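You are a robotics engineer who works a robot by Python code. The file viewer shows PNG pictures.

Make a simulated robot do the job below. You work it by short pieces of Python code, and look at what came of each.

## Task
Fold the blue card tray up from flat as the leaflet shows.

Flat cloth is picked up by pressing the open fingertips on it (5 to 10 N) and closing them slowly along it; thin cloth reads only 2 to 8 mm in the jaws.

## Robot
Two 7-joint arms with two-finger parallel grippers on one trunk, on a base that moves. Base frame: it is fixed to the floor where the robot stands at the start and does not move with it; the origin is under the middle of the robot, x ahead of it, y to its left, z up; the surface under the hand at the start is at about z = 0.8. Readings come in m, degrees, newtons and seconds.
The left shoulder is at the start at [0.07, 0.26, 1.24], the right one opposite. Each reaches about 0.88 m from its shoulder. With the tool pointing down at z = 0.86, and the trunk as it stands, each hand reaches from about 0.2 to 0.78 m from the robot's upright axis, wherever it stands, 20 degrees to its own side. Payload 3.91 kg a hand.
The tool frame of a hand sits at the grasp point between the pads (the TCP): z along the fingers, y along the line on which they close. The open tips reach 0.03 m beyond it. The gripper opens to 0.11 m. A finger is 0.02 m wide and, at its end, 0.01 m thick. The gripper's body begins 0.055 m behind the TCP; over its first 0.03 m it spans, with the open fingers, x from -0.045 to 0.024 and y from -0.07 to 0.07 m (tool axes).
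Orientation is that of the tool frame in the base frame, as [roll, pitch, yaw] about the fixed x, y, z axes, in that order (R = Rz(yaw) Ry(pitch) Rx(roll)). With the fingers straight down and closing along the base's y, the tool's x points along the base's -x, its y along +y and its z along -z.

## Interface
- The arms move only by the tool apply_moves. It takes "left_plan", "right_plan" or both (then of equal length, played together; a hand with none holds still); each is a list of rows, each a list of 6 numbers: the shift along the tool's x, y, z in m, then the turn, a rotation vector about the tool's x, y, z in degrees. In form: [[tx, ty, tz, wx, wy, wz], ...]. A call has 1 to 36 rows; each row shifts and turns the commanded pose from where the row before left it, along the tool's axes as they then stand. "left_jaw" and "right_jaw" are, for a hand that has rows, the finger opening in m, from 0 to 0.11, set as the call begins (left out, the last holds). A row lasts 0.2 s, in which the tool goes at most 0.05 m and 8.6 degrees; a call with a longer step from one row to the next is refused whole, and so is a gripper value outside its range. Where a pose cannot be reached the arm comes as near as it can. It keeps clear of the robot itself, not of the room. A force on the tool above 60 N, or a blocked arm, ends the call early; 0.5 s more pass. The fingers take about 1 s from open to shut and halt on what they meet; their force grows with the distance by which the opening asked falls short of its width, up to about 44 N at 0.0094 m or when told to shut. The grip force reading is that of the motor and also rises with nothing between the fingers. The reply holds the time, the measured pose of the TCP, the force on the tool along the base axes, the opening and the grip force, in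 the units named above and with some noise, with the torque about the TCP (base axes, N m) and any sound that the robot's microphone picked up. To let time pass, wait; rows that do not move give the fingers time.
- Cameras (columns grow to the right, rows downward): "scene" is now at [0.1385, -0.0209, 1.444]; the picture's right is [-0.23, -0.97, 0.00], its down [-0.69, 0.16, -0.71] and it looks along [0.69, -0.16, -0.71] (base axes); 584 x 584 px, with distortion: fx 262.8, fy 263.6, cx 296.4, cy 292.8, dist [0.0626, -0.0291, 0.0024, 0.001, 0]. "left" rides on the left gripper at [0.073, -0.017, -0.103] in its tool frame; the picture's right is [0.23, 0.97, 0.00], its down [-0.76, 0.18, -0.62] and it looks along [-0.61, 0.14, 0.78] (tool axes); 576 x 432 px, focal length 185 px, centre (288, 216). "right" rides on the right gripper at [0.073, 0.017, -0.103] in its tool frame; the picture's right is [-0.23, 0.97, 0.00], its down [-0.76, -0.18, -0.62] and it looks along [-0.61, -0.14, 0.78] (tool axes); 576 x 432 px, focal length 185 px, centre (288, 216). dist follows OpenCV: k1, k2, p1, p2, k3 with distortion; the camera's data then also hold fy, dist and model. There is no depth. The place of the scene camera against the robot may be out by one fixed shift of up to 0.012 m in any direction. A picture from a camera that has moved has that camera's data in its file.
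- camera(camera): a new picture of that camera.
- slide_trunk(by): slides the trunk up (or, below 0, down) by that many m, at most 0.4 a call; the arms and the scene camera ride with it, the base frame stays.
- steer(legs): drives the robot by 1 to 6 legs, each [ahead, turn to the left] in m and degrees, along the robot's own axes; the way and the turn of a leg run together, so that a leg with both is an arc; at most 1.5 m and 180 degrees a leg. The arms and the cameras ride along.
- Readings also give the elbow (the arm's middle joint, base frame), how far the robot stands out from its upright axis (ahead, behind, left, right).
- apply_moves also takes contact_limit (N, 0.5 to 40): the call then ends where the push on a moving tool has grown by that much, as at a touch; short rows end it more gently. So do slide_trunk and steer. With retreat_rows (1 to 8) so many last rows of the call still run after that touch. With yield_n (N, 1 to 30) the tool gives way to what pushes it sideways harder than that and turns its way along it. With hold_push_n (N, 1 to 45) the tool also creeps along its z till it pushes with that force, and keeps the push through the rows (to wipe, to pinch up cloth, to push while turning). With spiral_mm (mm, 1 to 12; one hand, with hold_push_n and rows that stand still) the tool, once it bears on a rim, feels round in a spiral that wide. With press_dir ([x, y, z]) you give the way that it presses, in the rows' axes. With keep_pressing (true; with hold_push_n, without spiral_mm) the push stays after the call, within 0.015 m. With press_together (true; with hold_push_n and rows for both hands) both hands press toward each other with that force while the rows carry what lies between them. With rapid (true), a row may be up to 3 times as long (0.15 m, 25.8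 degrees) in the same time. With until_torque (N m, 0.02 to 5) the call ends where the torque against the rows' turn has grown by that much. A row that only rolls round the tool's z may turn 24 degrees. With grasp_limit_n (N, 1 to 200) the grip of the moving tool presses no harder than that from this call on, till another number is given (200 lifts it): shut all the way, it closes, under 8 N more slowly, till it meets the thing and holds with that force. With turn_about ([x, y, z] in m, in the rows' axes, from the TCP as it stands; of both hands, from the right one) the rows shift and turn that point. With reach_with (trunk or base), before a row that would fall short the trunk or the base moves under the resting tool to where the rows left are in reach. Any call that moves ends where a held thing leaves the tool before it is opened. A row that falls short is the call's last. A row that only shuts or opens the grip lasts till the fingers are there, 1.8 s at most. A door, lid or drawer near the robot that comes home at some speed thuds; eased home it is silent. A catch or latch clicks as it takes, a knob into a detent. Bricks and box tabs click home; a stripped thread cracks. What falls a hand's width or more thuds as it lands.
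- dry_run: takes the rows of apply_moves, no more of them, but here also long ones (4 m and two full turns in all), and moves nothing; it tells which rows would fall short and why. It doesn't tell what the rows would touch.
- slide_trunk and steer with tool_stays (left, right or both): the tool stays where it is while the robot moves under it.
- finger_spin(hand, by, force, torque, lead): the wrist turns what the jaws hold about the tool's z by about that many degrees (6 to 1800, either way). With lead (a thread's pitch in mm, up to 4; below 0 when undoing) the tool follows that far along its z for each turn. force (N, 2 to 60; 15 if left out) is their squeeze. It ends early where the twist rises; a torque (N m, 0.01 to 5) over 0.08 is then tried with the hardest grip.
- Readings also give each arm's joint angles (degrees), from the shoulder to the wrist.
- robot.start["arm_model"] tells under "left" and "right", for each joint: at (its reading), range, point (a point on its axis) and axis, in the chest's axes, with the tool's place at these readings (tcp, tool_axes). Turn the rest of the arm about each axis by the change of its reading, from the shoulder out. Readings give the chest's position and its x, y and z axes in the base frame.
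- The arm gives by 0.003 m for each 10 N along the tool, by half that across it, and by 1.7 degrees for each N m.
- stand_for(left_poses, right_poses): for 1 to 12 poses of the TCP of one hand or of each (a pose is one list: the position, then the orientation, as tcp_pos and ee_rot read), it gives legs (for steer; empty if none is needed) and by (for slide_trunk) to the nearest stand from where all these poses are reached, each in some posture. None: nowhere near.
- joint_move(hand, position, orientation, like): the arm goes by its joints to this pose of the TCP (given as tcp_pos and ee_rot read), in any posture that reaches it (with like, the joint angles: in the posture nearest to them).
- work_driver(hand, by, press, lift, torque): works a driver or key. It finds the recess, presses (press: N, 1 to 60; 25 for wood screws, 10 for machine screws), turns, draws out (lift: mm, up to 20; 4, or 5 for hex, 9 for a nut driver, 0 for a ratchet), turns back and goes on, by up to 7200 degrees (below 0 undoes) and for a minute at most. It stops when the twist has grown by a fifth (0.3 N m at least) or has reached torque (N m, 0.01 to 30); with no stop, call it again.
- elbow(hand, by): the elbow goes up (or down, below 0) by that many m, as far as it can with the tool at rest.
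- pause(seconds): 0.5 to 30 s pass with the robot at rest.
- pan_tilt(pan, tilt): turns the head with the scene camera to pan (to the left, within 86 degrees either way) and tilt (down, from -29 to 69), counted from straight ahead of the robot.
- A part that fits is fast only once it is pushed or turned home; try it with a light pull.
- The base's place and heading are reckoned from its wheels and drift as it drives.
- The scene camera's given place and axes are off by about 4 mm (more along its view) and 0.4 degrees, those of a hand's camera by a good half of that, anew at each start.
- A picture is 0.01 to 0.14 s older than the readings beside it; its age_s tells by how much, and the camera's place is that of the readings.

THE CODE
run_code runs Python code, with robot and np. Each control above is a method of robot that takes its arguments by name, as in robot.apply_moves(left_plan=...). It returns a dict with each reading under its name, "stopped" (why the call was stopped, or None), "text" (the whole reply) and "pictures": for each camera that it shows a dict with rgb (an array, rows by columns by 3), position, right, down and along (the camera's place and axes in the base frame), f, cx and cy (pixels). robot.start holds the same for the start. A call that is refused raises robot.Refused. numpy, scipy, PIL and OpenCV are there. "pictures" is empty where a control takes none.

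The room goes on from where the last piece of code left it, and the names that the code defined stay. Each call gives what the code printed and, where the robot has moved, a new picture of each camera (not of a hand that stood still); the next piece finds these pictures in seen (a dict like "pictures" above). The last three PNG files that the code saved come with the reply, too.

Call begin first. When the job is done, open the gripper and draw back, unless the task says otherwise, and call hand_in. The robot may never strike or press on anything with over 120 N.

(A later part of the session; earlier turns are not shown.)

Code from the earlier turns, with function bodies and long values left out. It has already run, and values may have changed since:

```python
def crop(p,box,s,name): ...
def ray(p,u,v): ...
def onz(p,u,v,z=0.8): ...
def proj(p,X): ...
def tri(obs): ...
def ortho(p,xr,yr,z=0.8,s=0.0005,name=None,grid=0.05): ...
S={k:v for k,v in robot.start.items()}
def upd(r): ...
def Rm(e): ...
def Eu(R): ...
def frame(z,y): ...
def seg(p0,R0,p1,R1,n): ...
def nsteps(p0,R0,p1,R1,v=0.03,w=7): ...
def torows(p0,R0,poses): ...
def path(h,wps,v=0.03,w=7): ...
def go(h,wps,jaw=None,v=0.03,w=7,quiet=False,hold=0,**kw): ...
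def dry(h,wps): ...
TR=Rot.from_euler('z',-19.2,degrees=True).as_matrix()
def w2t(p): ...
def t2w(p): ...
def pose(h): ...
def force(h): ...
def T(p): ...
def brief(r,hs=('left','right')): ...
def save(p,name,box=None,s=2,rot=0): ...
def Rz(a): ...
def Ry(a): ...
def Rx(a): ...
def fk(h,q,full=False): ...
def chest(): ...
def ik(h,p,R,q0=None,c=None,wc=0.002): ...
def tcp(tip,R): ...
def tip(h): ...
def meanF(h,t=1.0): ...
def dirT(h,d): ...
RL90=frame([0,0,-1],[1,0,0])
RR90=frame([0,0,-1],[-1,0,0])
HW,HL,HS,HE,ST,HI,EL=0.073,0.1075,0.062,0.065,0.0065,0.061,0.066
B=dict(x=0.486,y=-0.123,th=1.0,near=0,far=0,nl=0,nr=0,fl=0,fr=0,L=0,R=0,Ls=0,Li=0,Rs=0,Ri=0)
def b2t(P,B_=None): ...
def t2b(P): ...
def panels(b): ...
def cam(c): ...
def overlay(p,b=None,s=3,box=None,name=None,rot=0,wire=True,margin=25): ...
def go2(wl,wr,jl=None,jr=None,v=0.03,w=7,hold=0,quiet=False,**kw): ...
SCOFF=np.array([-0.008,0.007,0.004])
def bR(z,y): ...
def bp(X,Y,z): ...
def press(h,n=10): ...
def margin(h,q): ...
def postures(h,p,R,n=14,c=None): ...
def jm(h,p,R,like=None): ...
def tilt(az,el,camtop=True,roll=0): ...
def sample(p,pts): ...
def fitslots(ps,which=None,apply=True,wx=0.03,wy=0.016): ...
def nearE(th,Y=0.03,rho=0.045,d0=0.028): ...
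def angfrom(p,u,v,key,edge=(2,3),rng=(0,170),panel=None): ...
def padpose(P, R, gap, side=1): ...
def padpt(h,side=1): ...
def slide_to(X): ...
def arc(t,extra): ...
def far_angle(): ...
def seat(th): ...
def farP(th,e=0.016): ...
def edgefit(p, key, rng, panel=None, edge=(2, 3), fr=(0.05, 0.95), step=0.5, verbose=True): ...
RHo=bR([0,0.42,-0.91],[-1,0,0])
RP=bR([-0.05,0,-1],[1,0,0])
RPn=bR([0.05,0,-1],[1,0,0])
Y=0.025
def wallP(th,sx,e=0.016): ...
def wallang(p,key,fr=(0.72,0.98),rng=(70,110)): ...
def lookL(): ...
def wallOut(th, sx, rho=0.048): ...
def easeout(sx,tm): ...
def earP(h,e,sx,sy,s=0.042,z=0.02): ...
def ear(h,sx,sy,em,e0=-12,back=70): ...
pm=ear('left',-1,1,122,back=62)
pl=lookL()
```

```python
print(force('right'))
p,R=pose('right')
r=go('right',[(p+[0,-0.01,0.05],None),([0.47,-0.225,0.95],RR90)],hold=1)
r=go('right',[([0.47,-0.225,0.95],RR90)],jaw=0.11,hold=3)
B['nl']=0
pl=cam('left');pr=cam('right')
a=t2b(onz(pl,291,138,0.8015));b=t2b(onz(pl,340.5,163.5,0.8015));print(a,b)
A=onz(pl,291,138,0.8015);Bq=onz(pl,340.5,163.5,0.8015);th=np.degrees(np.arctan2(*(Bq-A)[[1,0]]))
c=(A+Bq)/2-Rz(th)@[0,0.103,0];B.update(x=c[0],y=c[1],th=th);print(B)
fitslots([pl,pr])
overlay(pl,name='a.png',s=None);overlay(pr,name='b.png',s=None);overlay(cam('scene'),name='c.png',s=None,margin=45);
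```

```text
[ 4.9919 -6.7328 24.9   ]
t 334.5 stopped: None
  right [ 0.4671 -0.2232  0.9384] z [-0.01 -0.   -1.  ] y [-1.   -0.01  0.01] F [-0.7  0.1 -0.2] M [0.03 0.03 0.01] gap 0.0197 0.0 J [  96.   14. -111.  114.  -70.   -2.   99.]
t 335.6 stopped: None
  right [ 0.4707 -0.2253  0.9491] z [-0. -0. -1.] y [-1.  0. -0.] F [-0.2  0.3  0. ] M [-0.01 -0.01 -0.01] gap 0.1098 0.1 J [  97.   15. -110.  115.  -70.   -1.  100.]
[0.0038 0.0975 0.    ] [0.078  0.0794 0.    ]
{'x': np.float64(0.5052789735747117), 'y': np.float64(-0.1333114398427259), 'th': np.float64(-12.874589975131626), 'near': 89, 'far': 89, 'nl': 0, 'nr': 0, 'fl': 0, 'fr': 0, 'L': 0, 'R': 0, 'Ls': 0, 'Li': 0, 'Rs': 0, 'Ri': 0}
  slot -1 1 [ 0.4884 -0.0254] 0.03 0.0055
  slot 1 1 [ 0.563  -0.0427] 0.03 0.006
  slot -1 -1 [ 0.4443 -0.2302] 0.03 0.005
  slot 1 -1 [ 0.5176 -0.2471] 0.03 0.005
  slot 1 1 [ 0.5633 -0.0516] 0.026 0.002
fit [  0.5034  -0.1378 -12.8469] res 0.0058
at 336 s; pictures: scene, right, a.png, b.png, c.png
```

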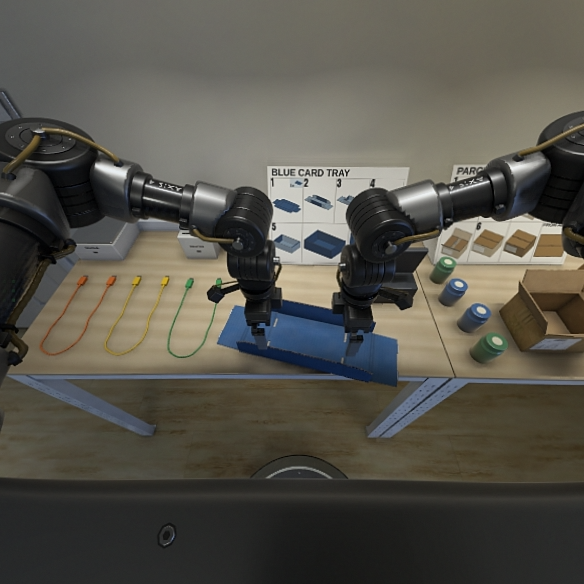

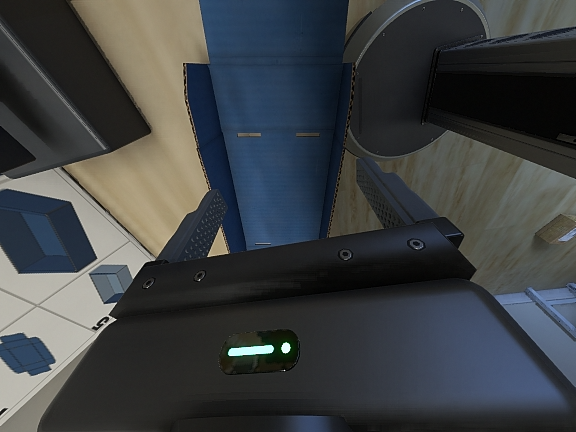

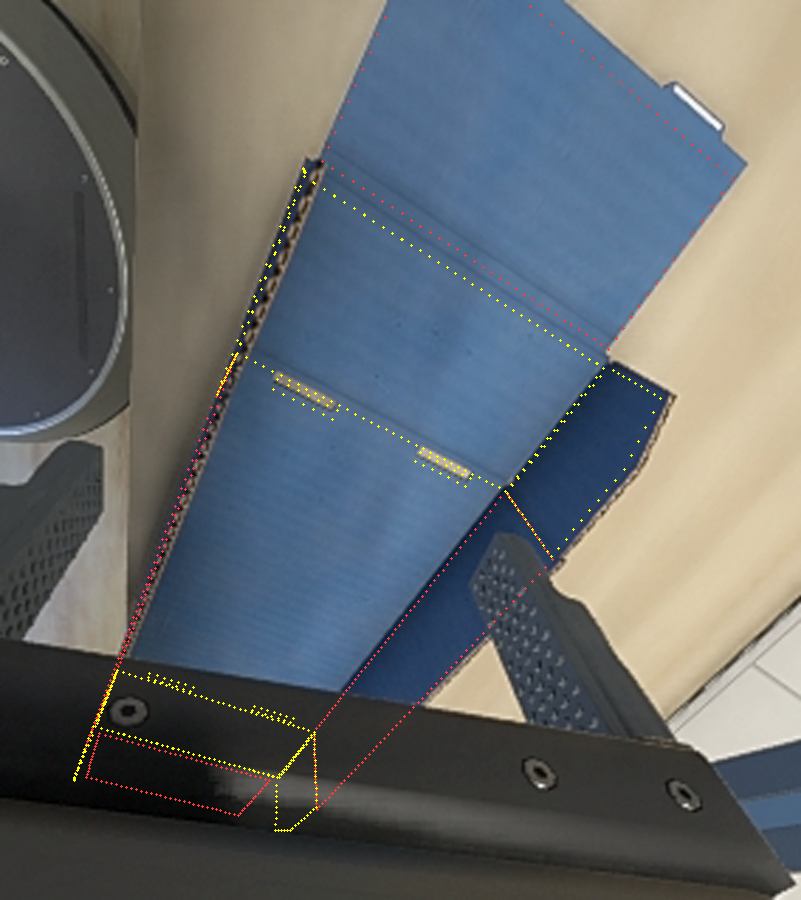

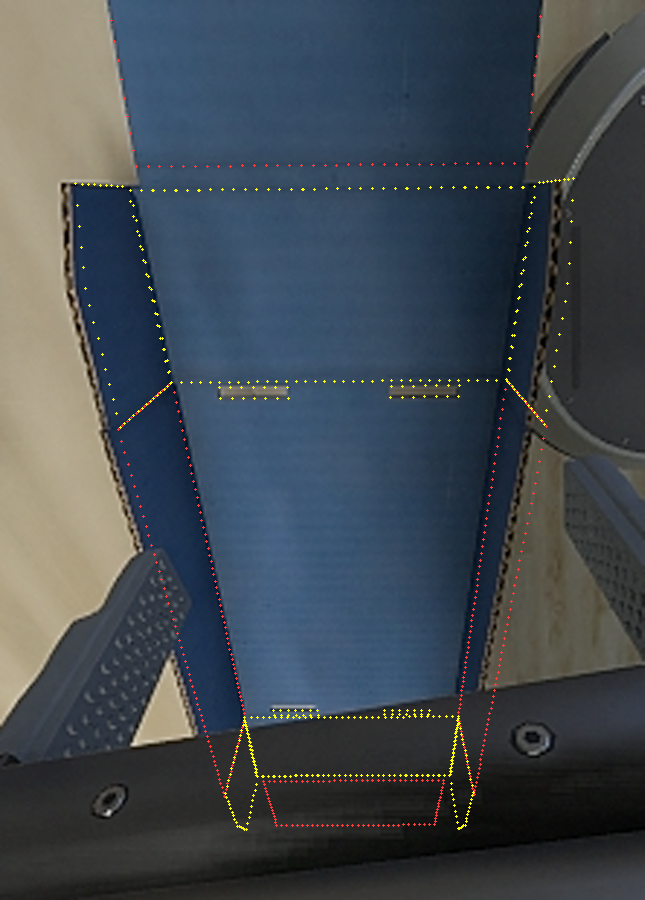

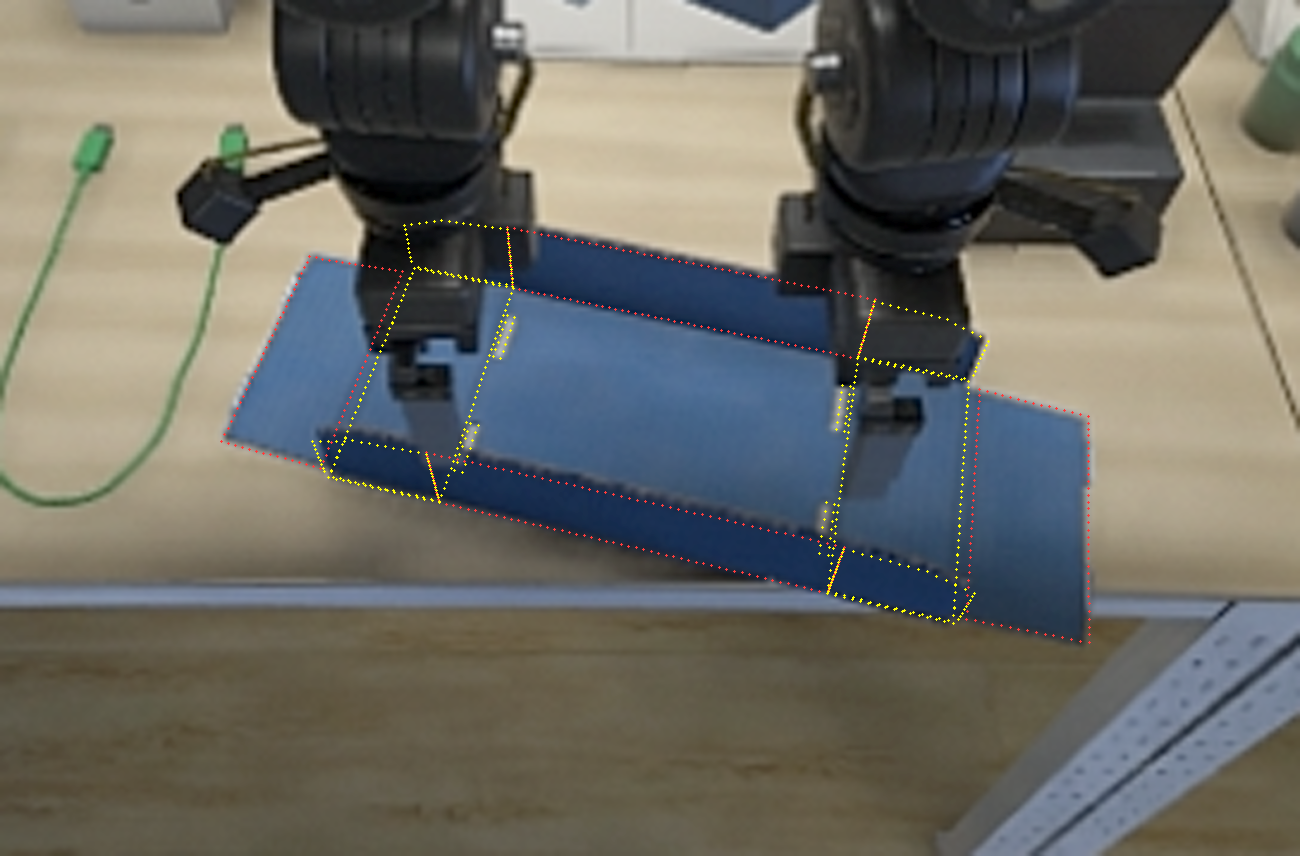

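```python
fitslots([pl],which=[(-1,1),(1,1)],apply=False)
B.update(x=0.5033,y=-0.1363,th=-12.7,near=95,far=85)
r=go('left',[([0.49,0.06,0.96],RL90)])
Rg=bR([0,0,-1],[-1,0,0])
r=go('right',[(tcp(bp(-HW+0.001,0,0.085),Rg),Rg)],jaw=0.03,hold=3)
r=go('right',[(tcp(bp(-HW+0.001,0,0.025),Rg),Rg)],v=0.008,contact_limit=3)
assert not r['stopped']
r=go('right',[(pose('right')[0],None)],jaw=0.0,hold=6,grasp_limit_n=15)
Bn=dict(B);Bn.update(x=0.497,y=-0.127,th=0.0)
p,R=pose('right');loc=t2b(p)
r=go('right',[(b2t(loc,Bn),Rz(Bn['th']-B['th'])@R)],v=0.004,w=1.5,contact_limit=6,hold=2)
```

```text
slot -1 1 [ 0.4881 -0.0254] 0.03 0.005
  slot 1 1 [ 0.5627 -0.0426] 0.03 0.0055
fit [  0.5022  -0.1343 -13.0374] res 0.0005
t 337.4 stopped: None
  left [0.4914 0.06   0.959 ] z [ 0.  0. -1.] y [1. 0. 0.] F [-0.2 -0.2  0.7] M [-0.03 -0.02 -0.01] gap 0.1094 0.0 J [ 102.   24. -114.  116.  -69.    2.   89.]
t 338.8 stopped: None
  right [ 0.4341 -0.1208  0.918 ] z [ 0.  0. -1.] y [-0.98  0.22 -0.  ] F [-0.2  0.3  0. ] M [-0.03  0.02 -0.02] gap 0.0296 0.1 J [  95.   -2. -111.  109.  -68.   -2.  123.]
t 341.8 stopped: None
  right [ 0.431  -0.1205  0.8537] z [-0.  0. -1.] y [-0.98  0.22  0.01] F [0.3 0.7 0.8] M [0.01 0.03 0.02] gap 0.0296 0.0 J [  88.   -3. -115.  103.  -66.   -8.  118.]
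t 344.8 stopped: None
  right [ 0.4312 -0.1199  0.8536] z [-0.  0. -1.] y [-0.98  0.22  0.01] F [ 0.3 -0.1 -0.1] M [ 0.01 -0.01  0.  ] gap 0.0024 18.8 J [  88.   -3. -115.  103.  -66.   -7.  118.]
t 347.2 stopped: None
  right [ 0.4225 -0.1275  0.8525] z [ 0.  0. -1.] y [-1. -0. -0.] F [-1.  -0.8 -0.3] M [ 0.02  0.01 -0.03] gap 0.0024 18.3 J [  89.   -3. -117.  106.  -64.   -8.  108.]
at 347 s; pictures: scene, right, left
```

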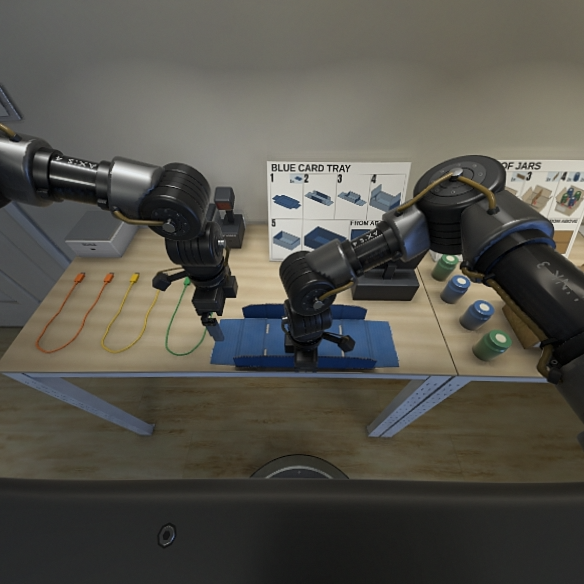

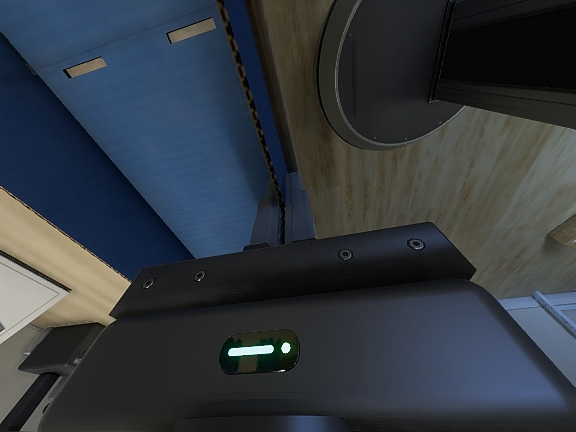

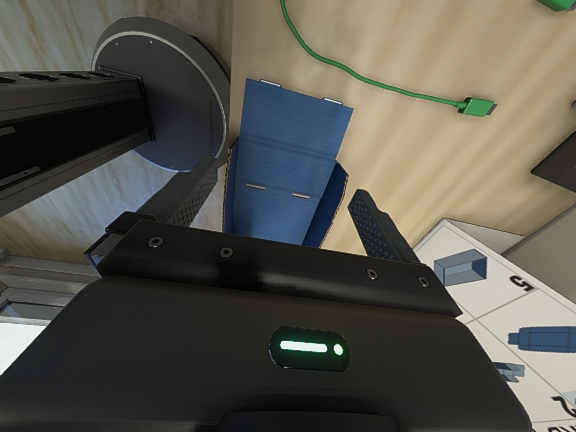

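```python
B.update(x=0.496,y=-0.127,th=0,near=90)
fitslots([cam('left'),cam('right')],wx=0.028,wy=0.012)
r=go('right',[(pose('right')[0],None)],jaw=0.0,hold=3,grasp_limit_n=32)
h,sx,sy='left',-1,1
p0,R0=earP(h,-12,sx,sy)
r=go(h,[(p0+[0,0,0.065],R0)],jaw=0.0,hold=5,quiet=True)
r=go(h,[(p0,R0)],v=0.008,contact_limit=3)
assert not r['stopped']
for e0,e1 in((-12,10),(10,25)):
    r=go(h,[earP(h,e,sx,sy) for e in np.linspace(e0,e1,6)],contact_limit=5,hold=4);print(force('right'),TR.T@np.array(S['right_moment']))
    if r['stopped']:break
B['nl']=e1
overlay(cam('left'),name='a.png',s=None);overlay(cam('scene'),name='c.png',s=None,margin=25);
```

```text
slot -1 1 [ 0.4563 -0.0215] 0.03 0.0055
  slot 1 1 [ 0.5324 -0.0217] 0.03 0.006
  slot -1 -1 [ 0.4599 -0.231 ] 0.03 0.0045
  slot 1 -1 [ 0.5367 -0.231 ] 0.028 0.0045
fit [ 0.4963 -0.1263  0.9522] res 0.0024
t 348.1 stopped: None
  right [ 0.4227 -0.1274  0.8525] z [ 0.  0. -1.] y [-1. -0. -0.] F [-0.6  0.1  0.2] M [-0.02 -0.02  0.  ] gap 0.0024 26.5 J [  89.   -3. -117.  106.  -64.   -8.  108.]
t 353.7 stopped: None
  left [0.3952 0.0149 0.8507] z [-0. -0. -1.] y [ 1.    0.01 -0.  ] F [-0.   0.3  0.4] M [-0.02 -0.03  0.03] gap 0.0003 32.4 J [  87.   15. -117.  124.  -68.  -17.  106.]
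t 355.9 stopped: None
  left [0.4116 0.0253 0.8506] z [-0. -0. -1.] y [ 1.    0.02 -0.  ] F [-0.9  0.7  0.2] M [ 0.02 -0.   -0.02] gap 0.0003 33.2 J [  88.   18. -117.  122.  -67.  -16.  102.]
[ 0.1889  0.0658 -0.2   ] [-0.0916 -0.0107 -0.05  ]
t 358.1 stopped: None
  left [0.421  0.0262 0.851 ] z [-0. -0. -1.] y [ 1.    0.02 -0.  ] F [-1.3 -0.1  0. ] M [ 0.02 -0.03 -0.02] gap 0.0003 33.4 J [  88.   18. -117.  120.  -67.  -15.  100.]
[ 0.9242 -0.5253 -0.9   ] [-0.0378 -0.0132 -0.14  ]
at 358 s; pictures: scene, left, a.png, c.png
```

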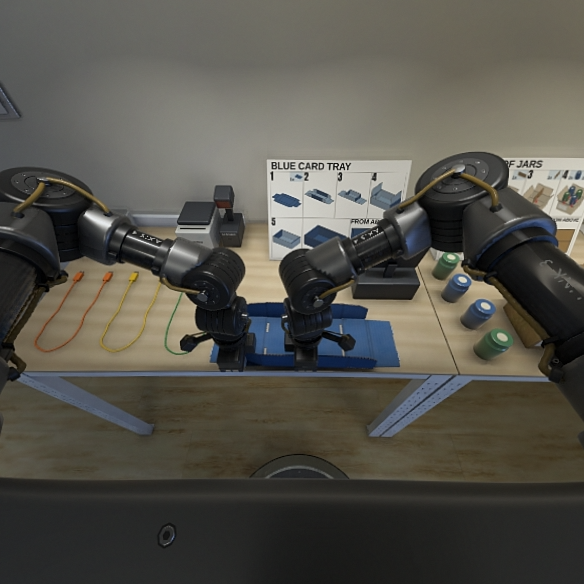

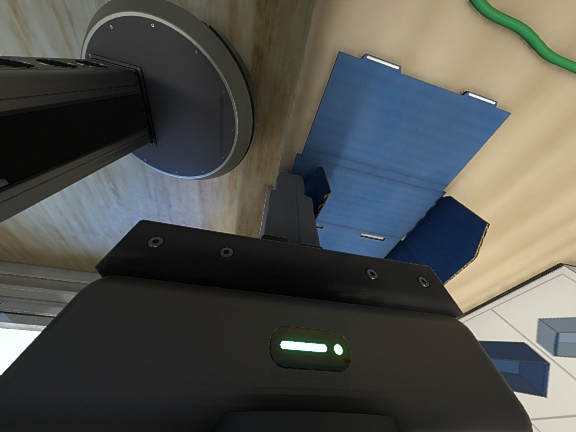

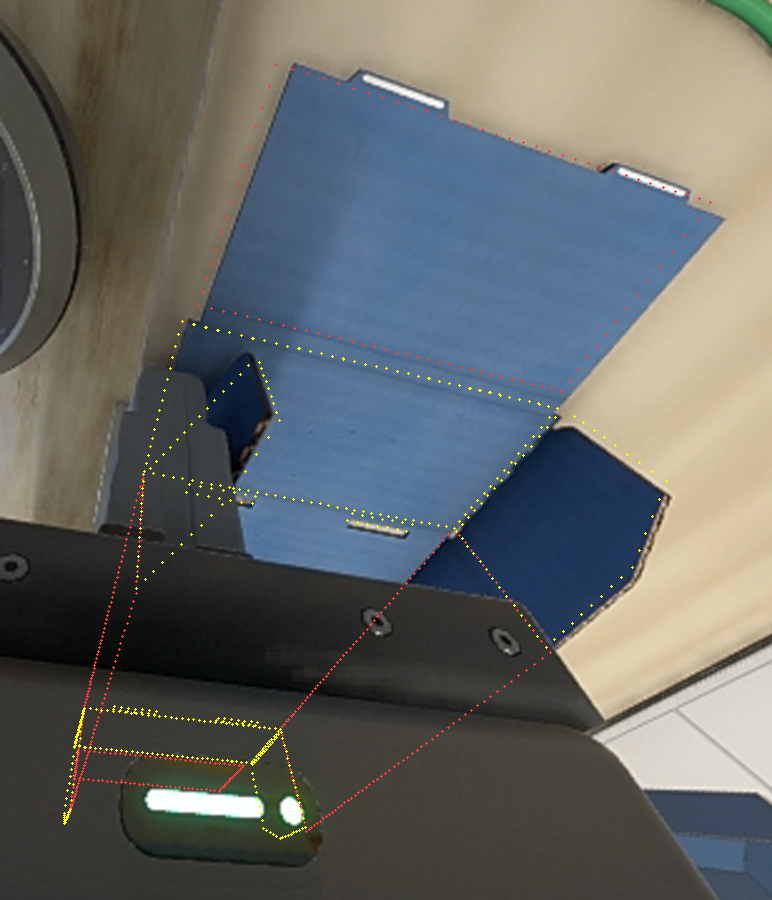

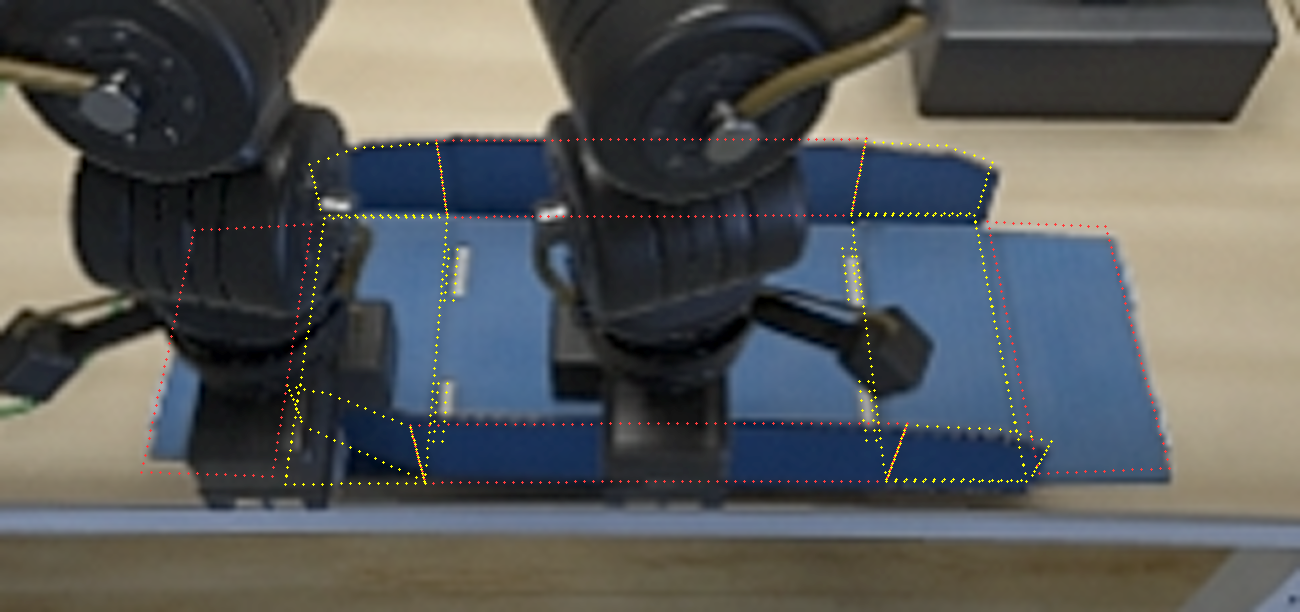

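```python
def earP(h,e,sx,sy,s=0.044,z=0.024,lean=None):
    if lean is None: lean=float(np.interp(e,[25,70],[0,25]))
    l=np.radians(lean)
    R=bR([0,-sy*np.sin(l),-np.cos(l)],[1 if h=='left' else -1,0,0]);a=np.radians(e)
    w=np.array([-sx*np.sin(a),sy*np.cos(a)]);n=np.array([-sx*np.cos(a),-sy*np.sin(a)])
    hx=np.interp(e,[25,70],[0.015,0.0105])
    c=np.array([sx*HW,sy*HL])+s*w-n*(hx*abs(n[0])+0.01*np.cos(l)*abs(n[1])+0.0015)
    return (tcp(bp(c[0],c[1],z),R),R)
dry(h,[earP(h,e,sx,sy) for e in (40,60,80,100,124)])
r=go(h,[earP(h,e,sx,sy) for e in np.linspace(28,90,12)],contact_limit=5,hold=3);print(force('right'),TR.T@np.array(S['right_moment']))
assert not r['stopped']
r=go(h,[earP(h,e,sx,sy) for e in np.linspace(95,124,7)],contact_limit=5,hold=4);print(force('right'),TR.T@np.array(S['right_moment']))
B['nl']=124
overlay(cam('left'),name='a.png',s=None);overlay(cam('scene'),name='c.png',s=None,margin=25);
```

```text
every row is in reach
t 361.3 stopped: None
  left [0.4665 0.0045 0.8525] z [ 0.01 -0.42 -0.91] y [1.   0.01 0.  ] F [ 0.   0.9 -0.1] M [ 0.02 -0.    0.02] gap 0.0003 32.8 J [  83.   34. -110.  115.  -45.  -10.   74.]
[ 0.366 -1.355 -0.1  ] [ 0.0004 -0.0316 -0.06  ]
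t 363.7 stopped: None
  left [ 0.4656 -0.0197  0.8501] z [ 0.01 -0.42 -0.91] y [ 1.    0.02 -0.  ] F [-0.4  0.4 -0.5] M [ 0.02  0.03 -0.02] gap 0.0003 32.9 J [  82.   31. -110.  114.  -46.  -11.   77.]
[-0.258  -1.9959  0.3   ] [ 0.0382 -0.0185 -0.05  ]
at 364 s; pictures: scene, left, a.png, c.png
```

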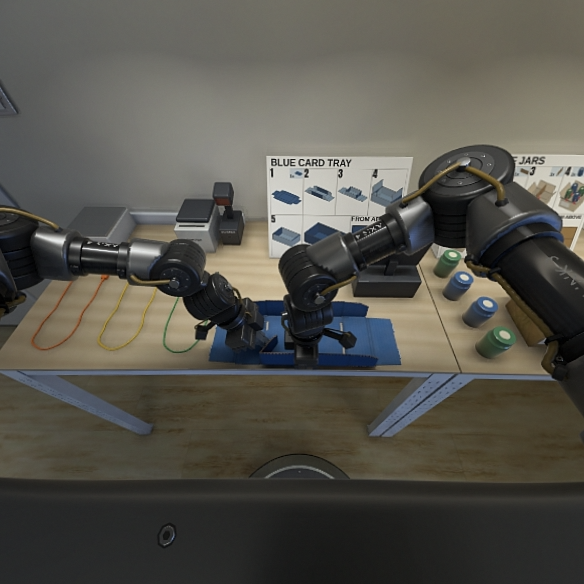

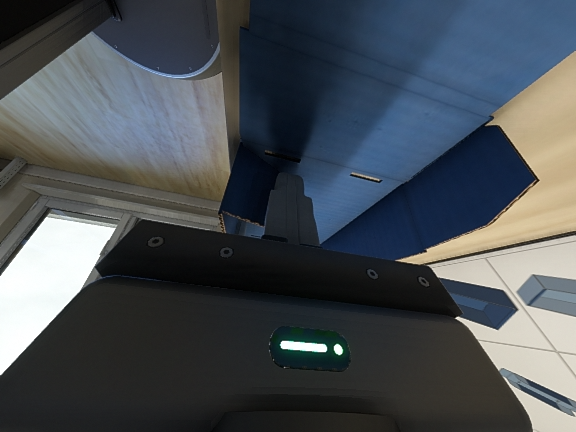

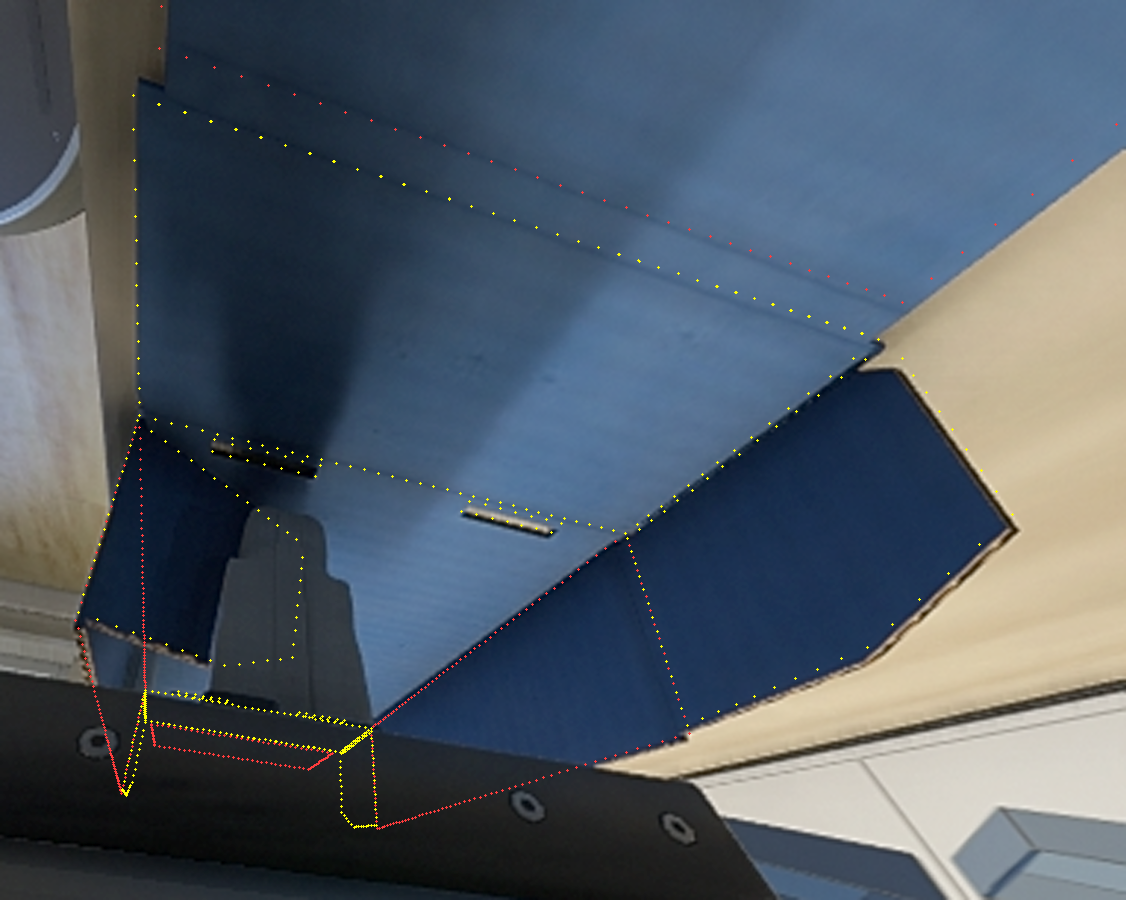

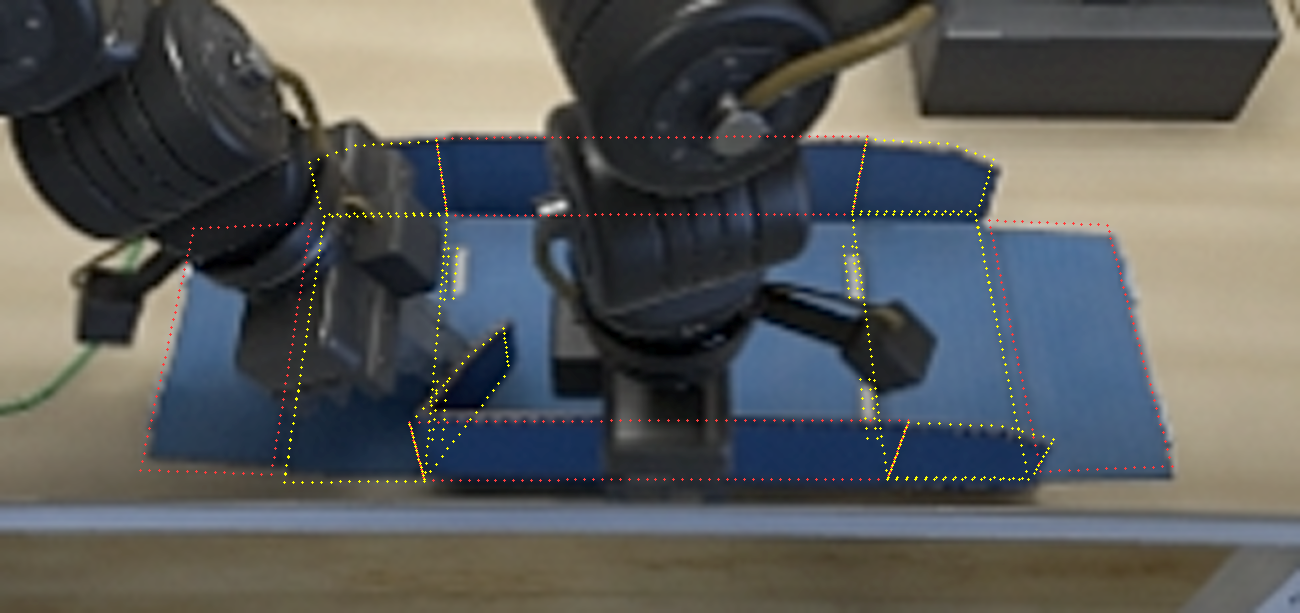

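```python
r=go(h,[earP(h,e,sx,sy,lean=25) for e in np.linspace(116,62,7)],hold=1,quiet=True)
r=go(h,[(pose(h)[0]+[0,0.01,0.065],None)],quiet=True)
r=go('left',[(tcp(bp(0,0.14,0.12),RL90),RL90)],jaw=0.11,hold=4,quiet=True)
pl=cam('left');fitslots([pl,cam('right')],wx=0.028,wy=0.012)
B['nl']=88;overlay(pl,name='a.png',s=5,box=(170,60,400,240));overlay(cam('scene'),name='c.png',s=None,margin=25);
```

```text
slot 1 1 [ 0.5322 -0.0228] 0.03 0.006
  slot -1 -1 [ 0.4608 -0.232 ] 0.03 0.005
  slot 1 -1 [ 0.537 -0.232] 0.029 0.005
fit [ 0.4966 -0.1282  1.2287] res 0.0016
at 368 s; pictures: scene, left, a.png, c.png
```

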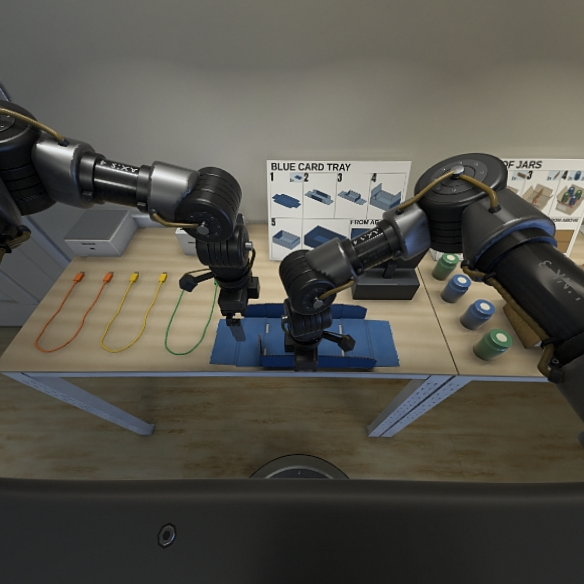

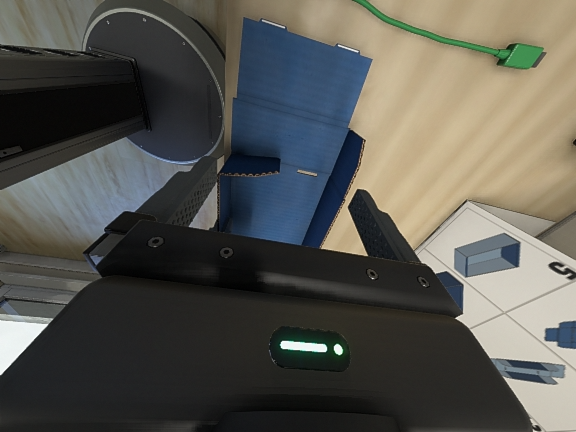

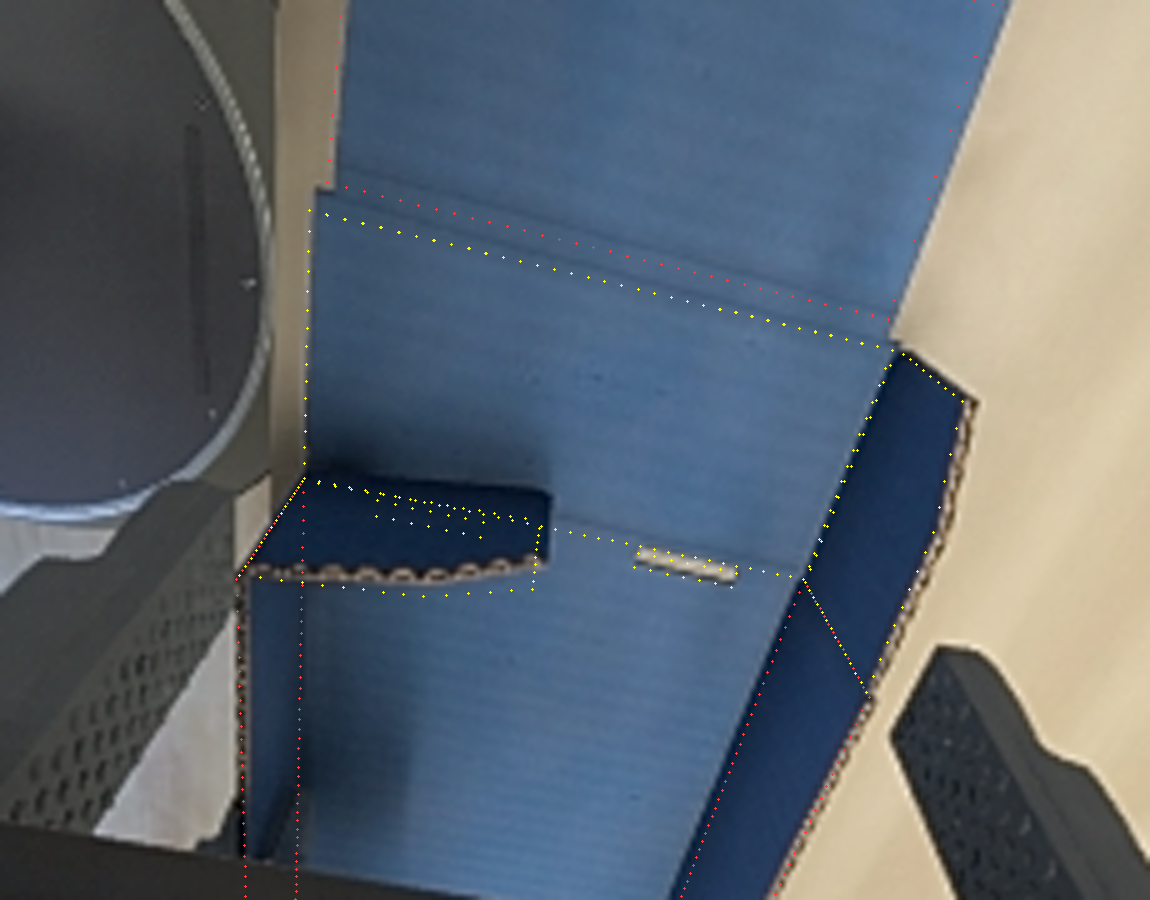

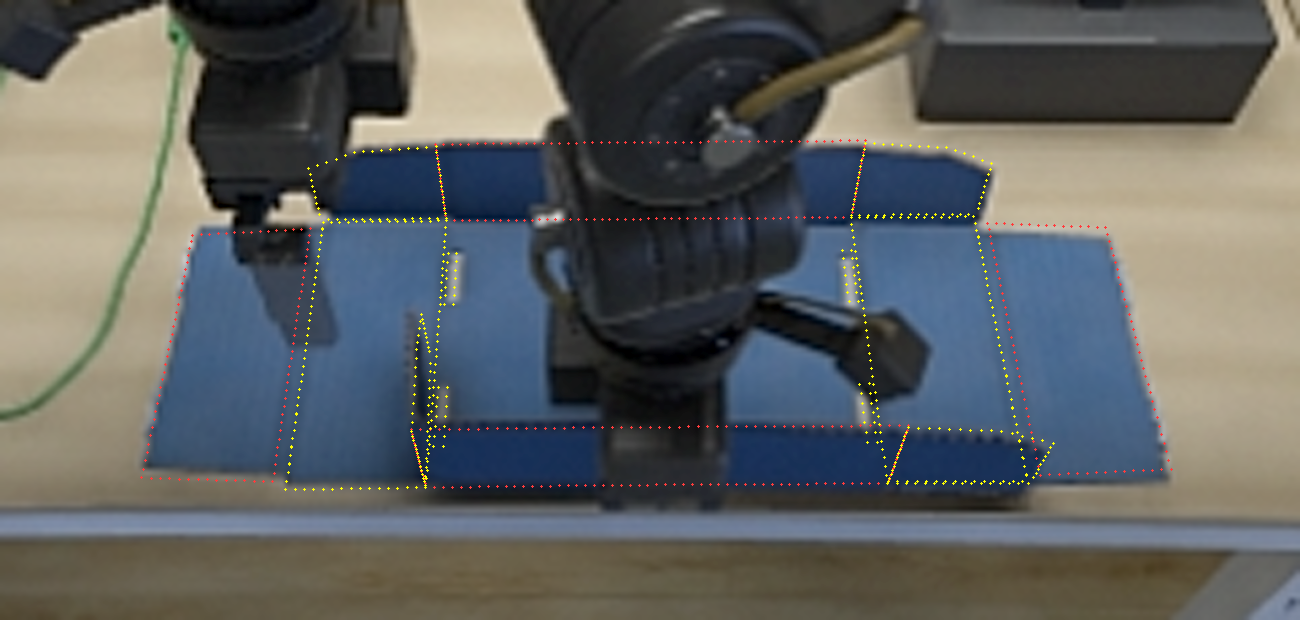

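```python
def cam(c):
    r=robot.camera(camera=c);q=T(r['pictures'][c])
    if c=='scene':q['position']=q['position']+SCOFF
    else:q['position']=q['position']+0.0015*pose(c)[1][:,1]
    return q
pl=cam('left');fitslots([pl,cam('right')],wx=0.028,wy=0.012)
def ck(r):
    if r['stopped']: raise RuntimeError(r['stopped'])
    return r
def ear_more(h,sx,sy,em,e0=62):
    p0,R0=earP(h,e0,sx,sy,lean=25)
    go(h,[(p0+[0,sy*0.01,0.065],R0)],jaw=0.0,hold=4,quiet=True)
    ck(go(h,[(p0,R0)],v=0.008,contact_limit=3,quiet=True))
    ck(go(h,[earP(h,e,sx,sy,lean=25) for e in np.linspace(e0+5,em,12)],contact_limit=5,hold=4))
    ear_off(h,sx,sy,em)
def ear_off(h,sx,sy,em):
    go(h,[earP(h,e,sx,sy,lean=25) for e in np.linspace(em-8,68,7)],hold=1,quiet=True)
    go(h,[(pose(h)[0]+[0,sy*0.01,0.065],None)],quiet=True)
def look(h,Y=0.14,z=0.12,X=0):
    sy=1 if h=='left' else -1;R=bR([0,0,-1],[sy,0,0])
    go(h,[(tcp(bp(X,sy*Y,z),R),R)],jaw=0.11,hold=4,quiet=True);return cam(h)
ear_more('left',-1,1,133)
pl=look('left');B['nl']=90;overlay(pl,name='a.png',s=5,box=(170,60,400,240));
```

```text
slot 1 1 [ 0.5338 -0.0228] 0.03 0.006
  slot -1 -1 [ 0.4591 -0.232 ] 0.03 0.0055
  slot 1 -1 [ 0.5358 -0.232 ] 0.028 0.005
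fit [ 0.4966 -0.128   0.4993] res 0.0019
t 376.3 stopped: None
  left [ 0.4666 -0.0287  0.851 ] z [ 0.01 -0.42 -0.91] y [1.   0.01 0.  ] F [-0.1  1.8 -0.9] M [ 0.04 -0.05  0.01] gap 0.0 23.7 J [  80.   29. -109.  112.  -46.  -12.   75.]
at 381 s; pictures: scene, left, a.png
```

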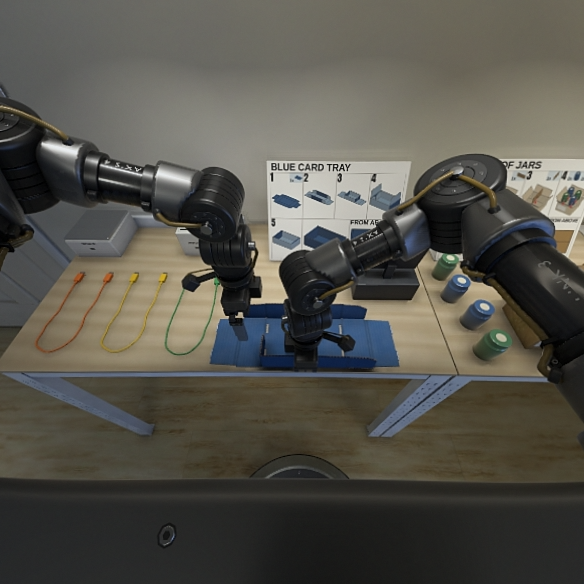

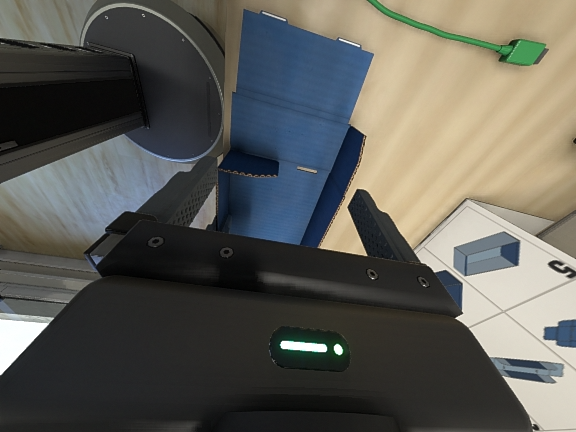

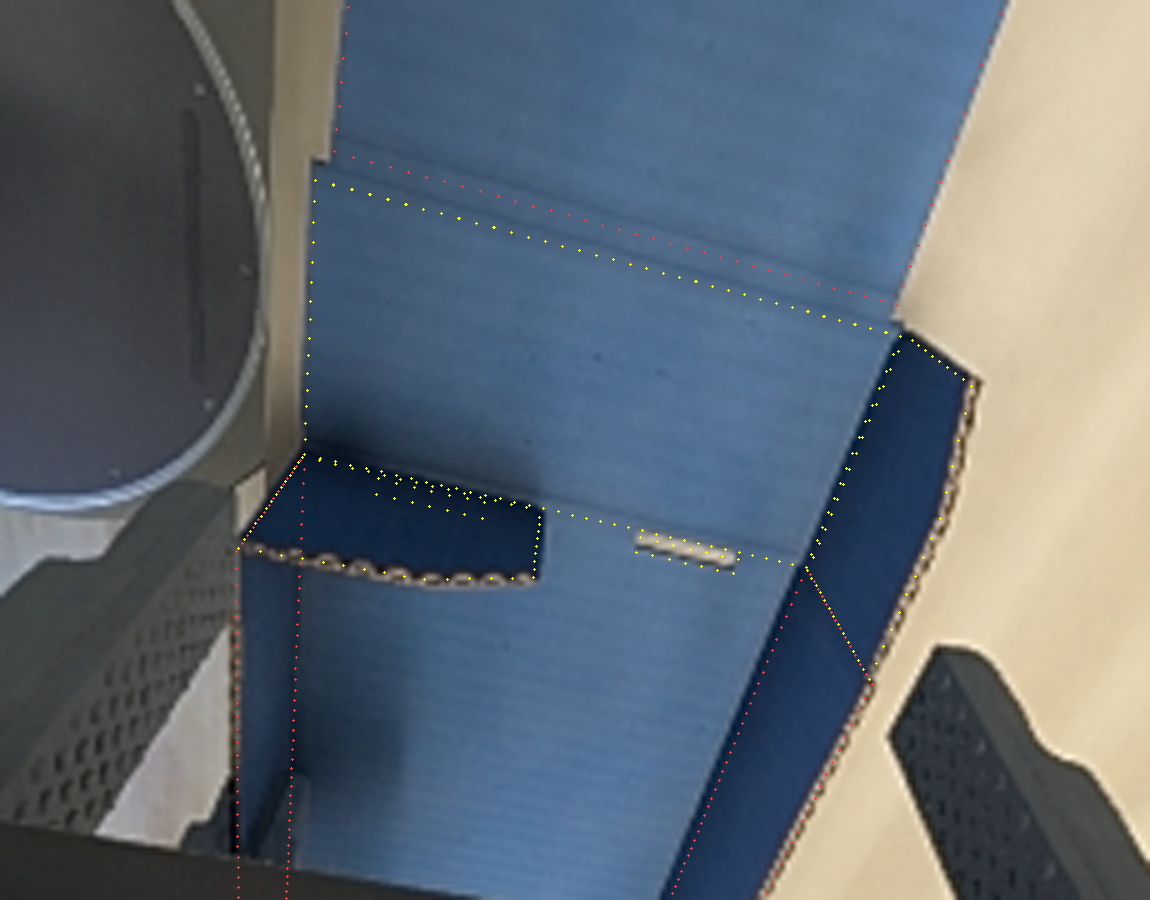

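```python
def release(h,jaw=0.03):
    go(h,[(pose(h)[0],None)],jaw=jaw,hold=4,quiet=True)
    p,R=pose(h);go(h,[(p-0.065*R[:,2],None)],v=0.015,quiet=True)
def pinchwall(h,sx,ang,Y):
    a=np.radians(ang);u=np.array([sx*np.cos(a),0,np.sin(a)])
    R=bR(-u,[1 if h=='left' else -1,0,0])
    P0=np.array([sx*HW,Y,0.0015])
    go(h,[(tcp(bp(*(P0+0.088*u)),R),R)],jaw=0.03,hold=3,quiet=True)
    ck(go(h,[(tcp(bp(*(P0+0.024*u)),R),R)],v=0.008,contact_limit=3,hold=2,quiet=True))
    go(h,[(pose(h)[0],None)],jaw=0.0,hold=6,grasp_limit_n=32)
release('right')
pinchwall('right',1,85,0.0)
pl=cam('left');fitslots([pl,cam('right')],wx=0.028,wy=0.012)
overlay(pl,name='a.png',s=5,box=(170,60,400,240));overlay(cam('right'),name='b.png',s=None);
```

```text
t 391.5 stopped: None
  right [ 0.5742 -0.1273  0.854 ] z [-0.09  0.   -1.  ] y [-1.   -0.01  0.09] F [-0.4  0.5  0.3] M [-0.02 -0.02  0.01] gap 0.0024 26.9 J [  90.   -6. -121.   66.  -62.   17.   76.]
  slot 1 1 [ 0.5364 -0.0236] 0.03 0.0055
too few
at 392 s; pictures: scene, right, a.png, b.png
```

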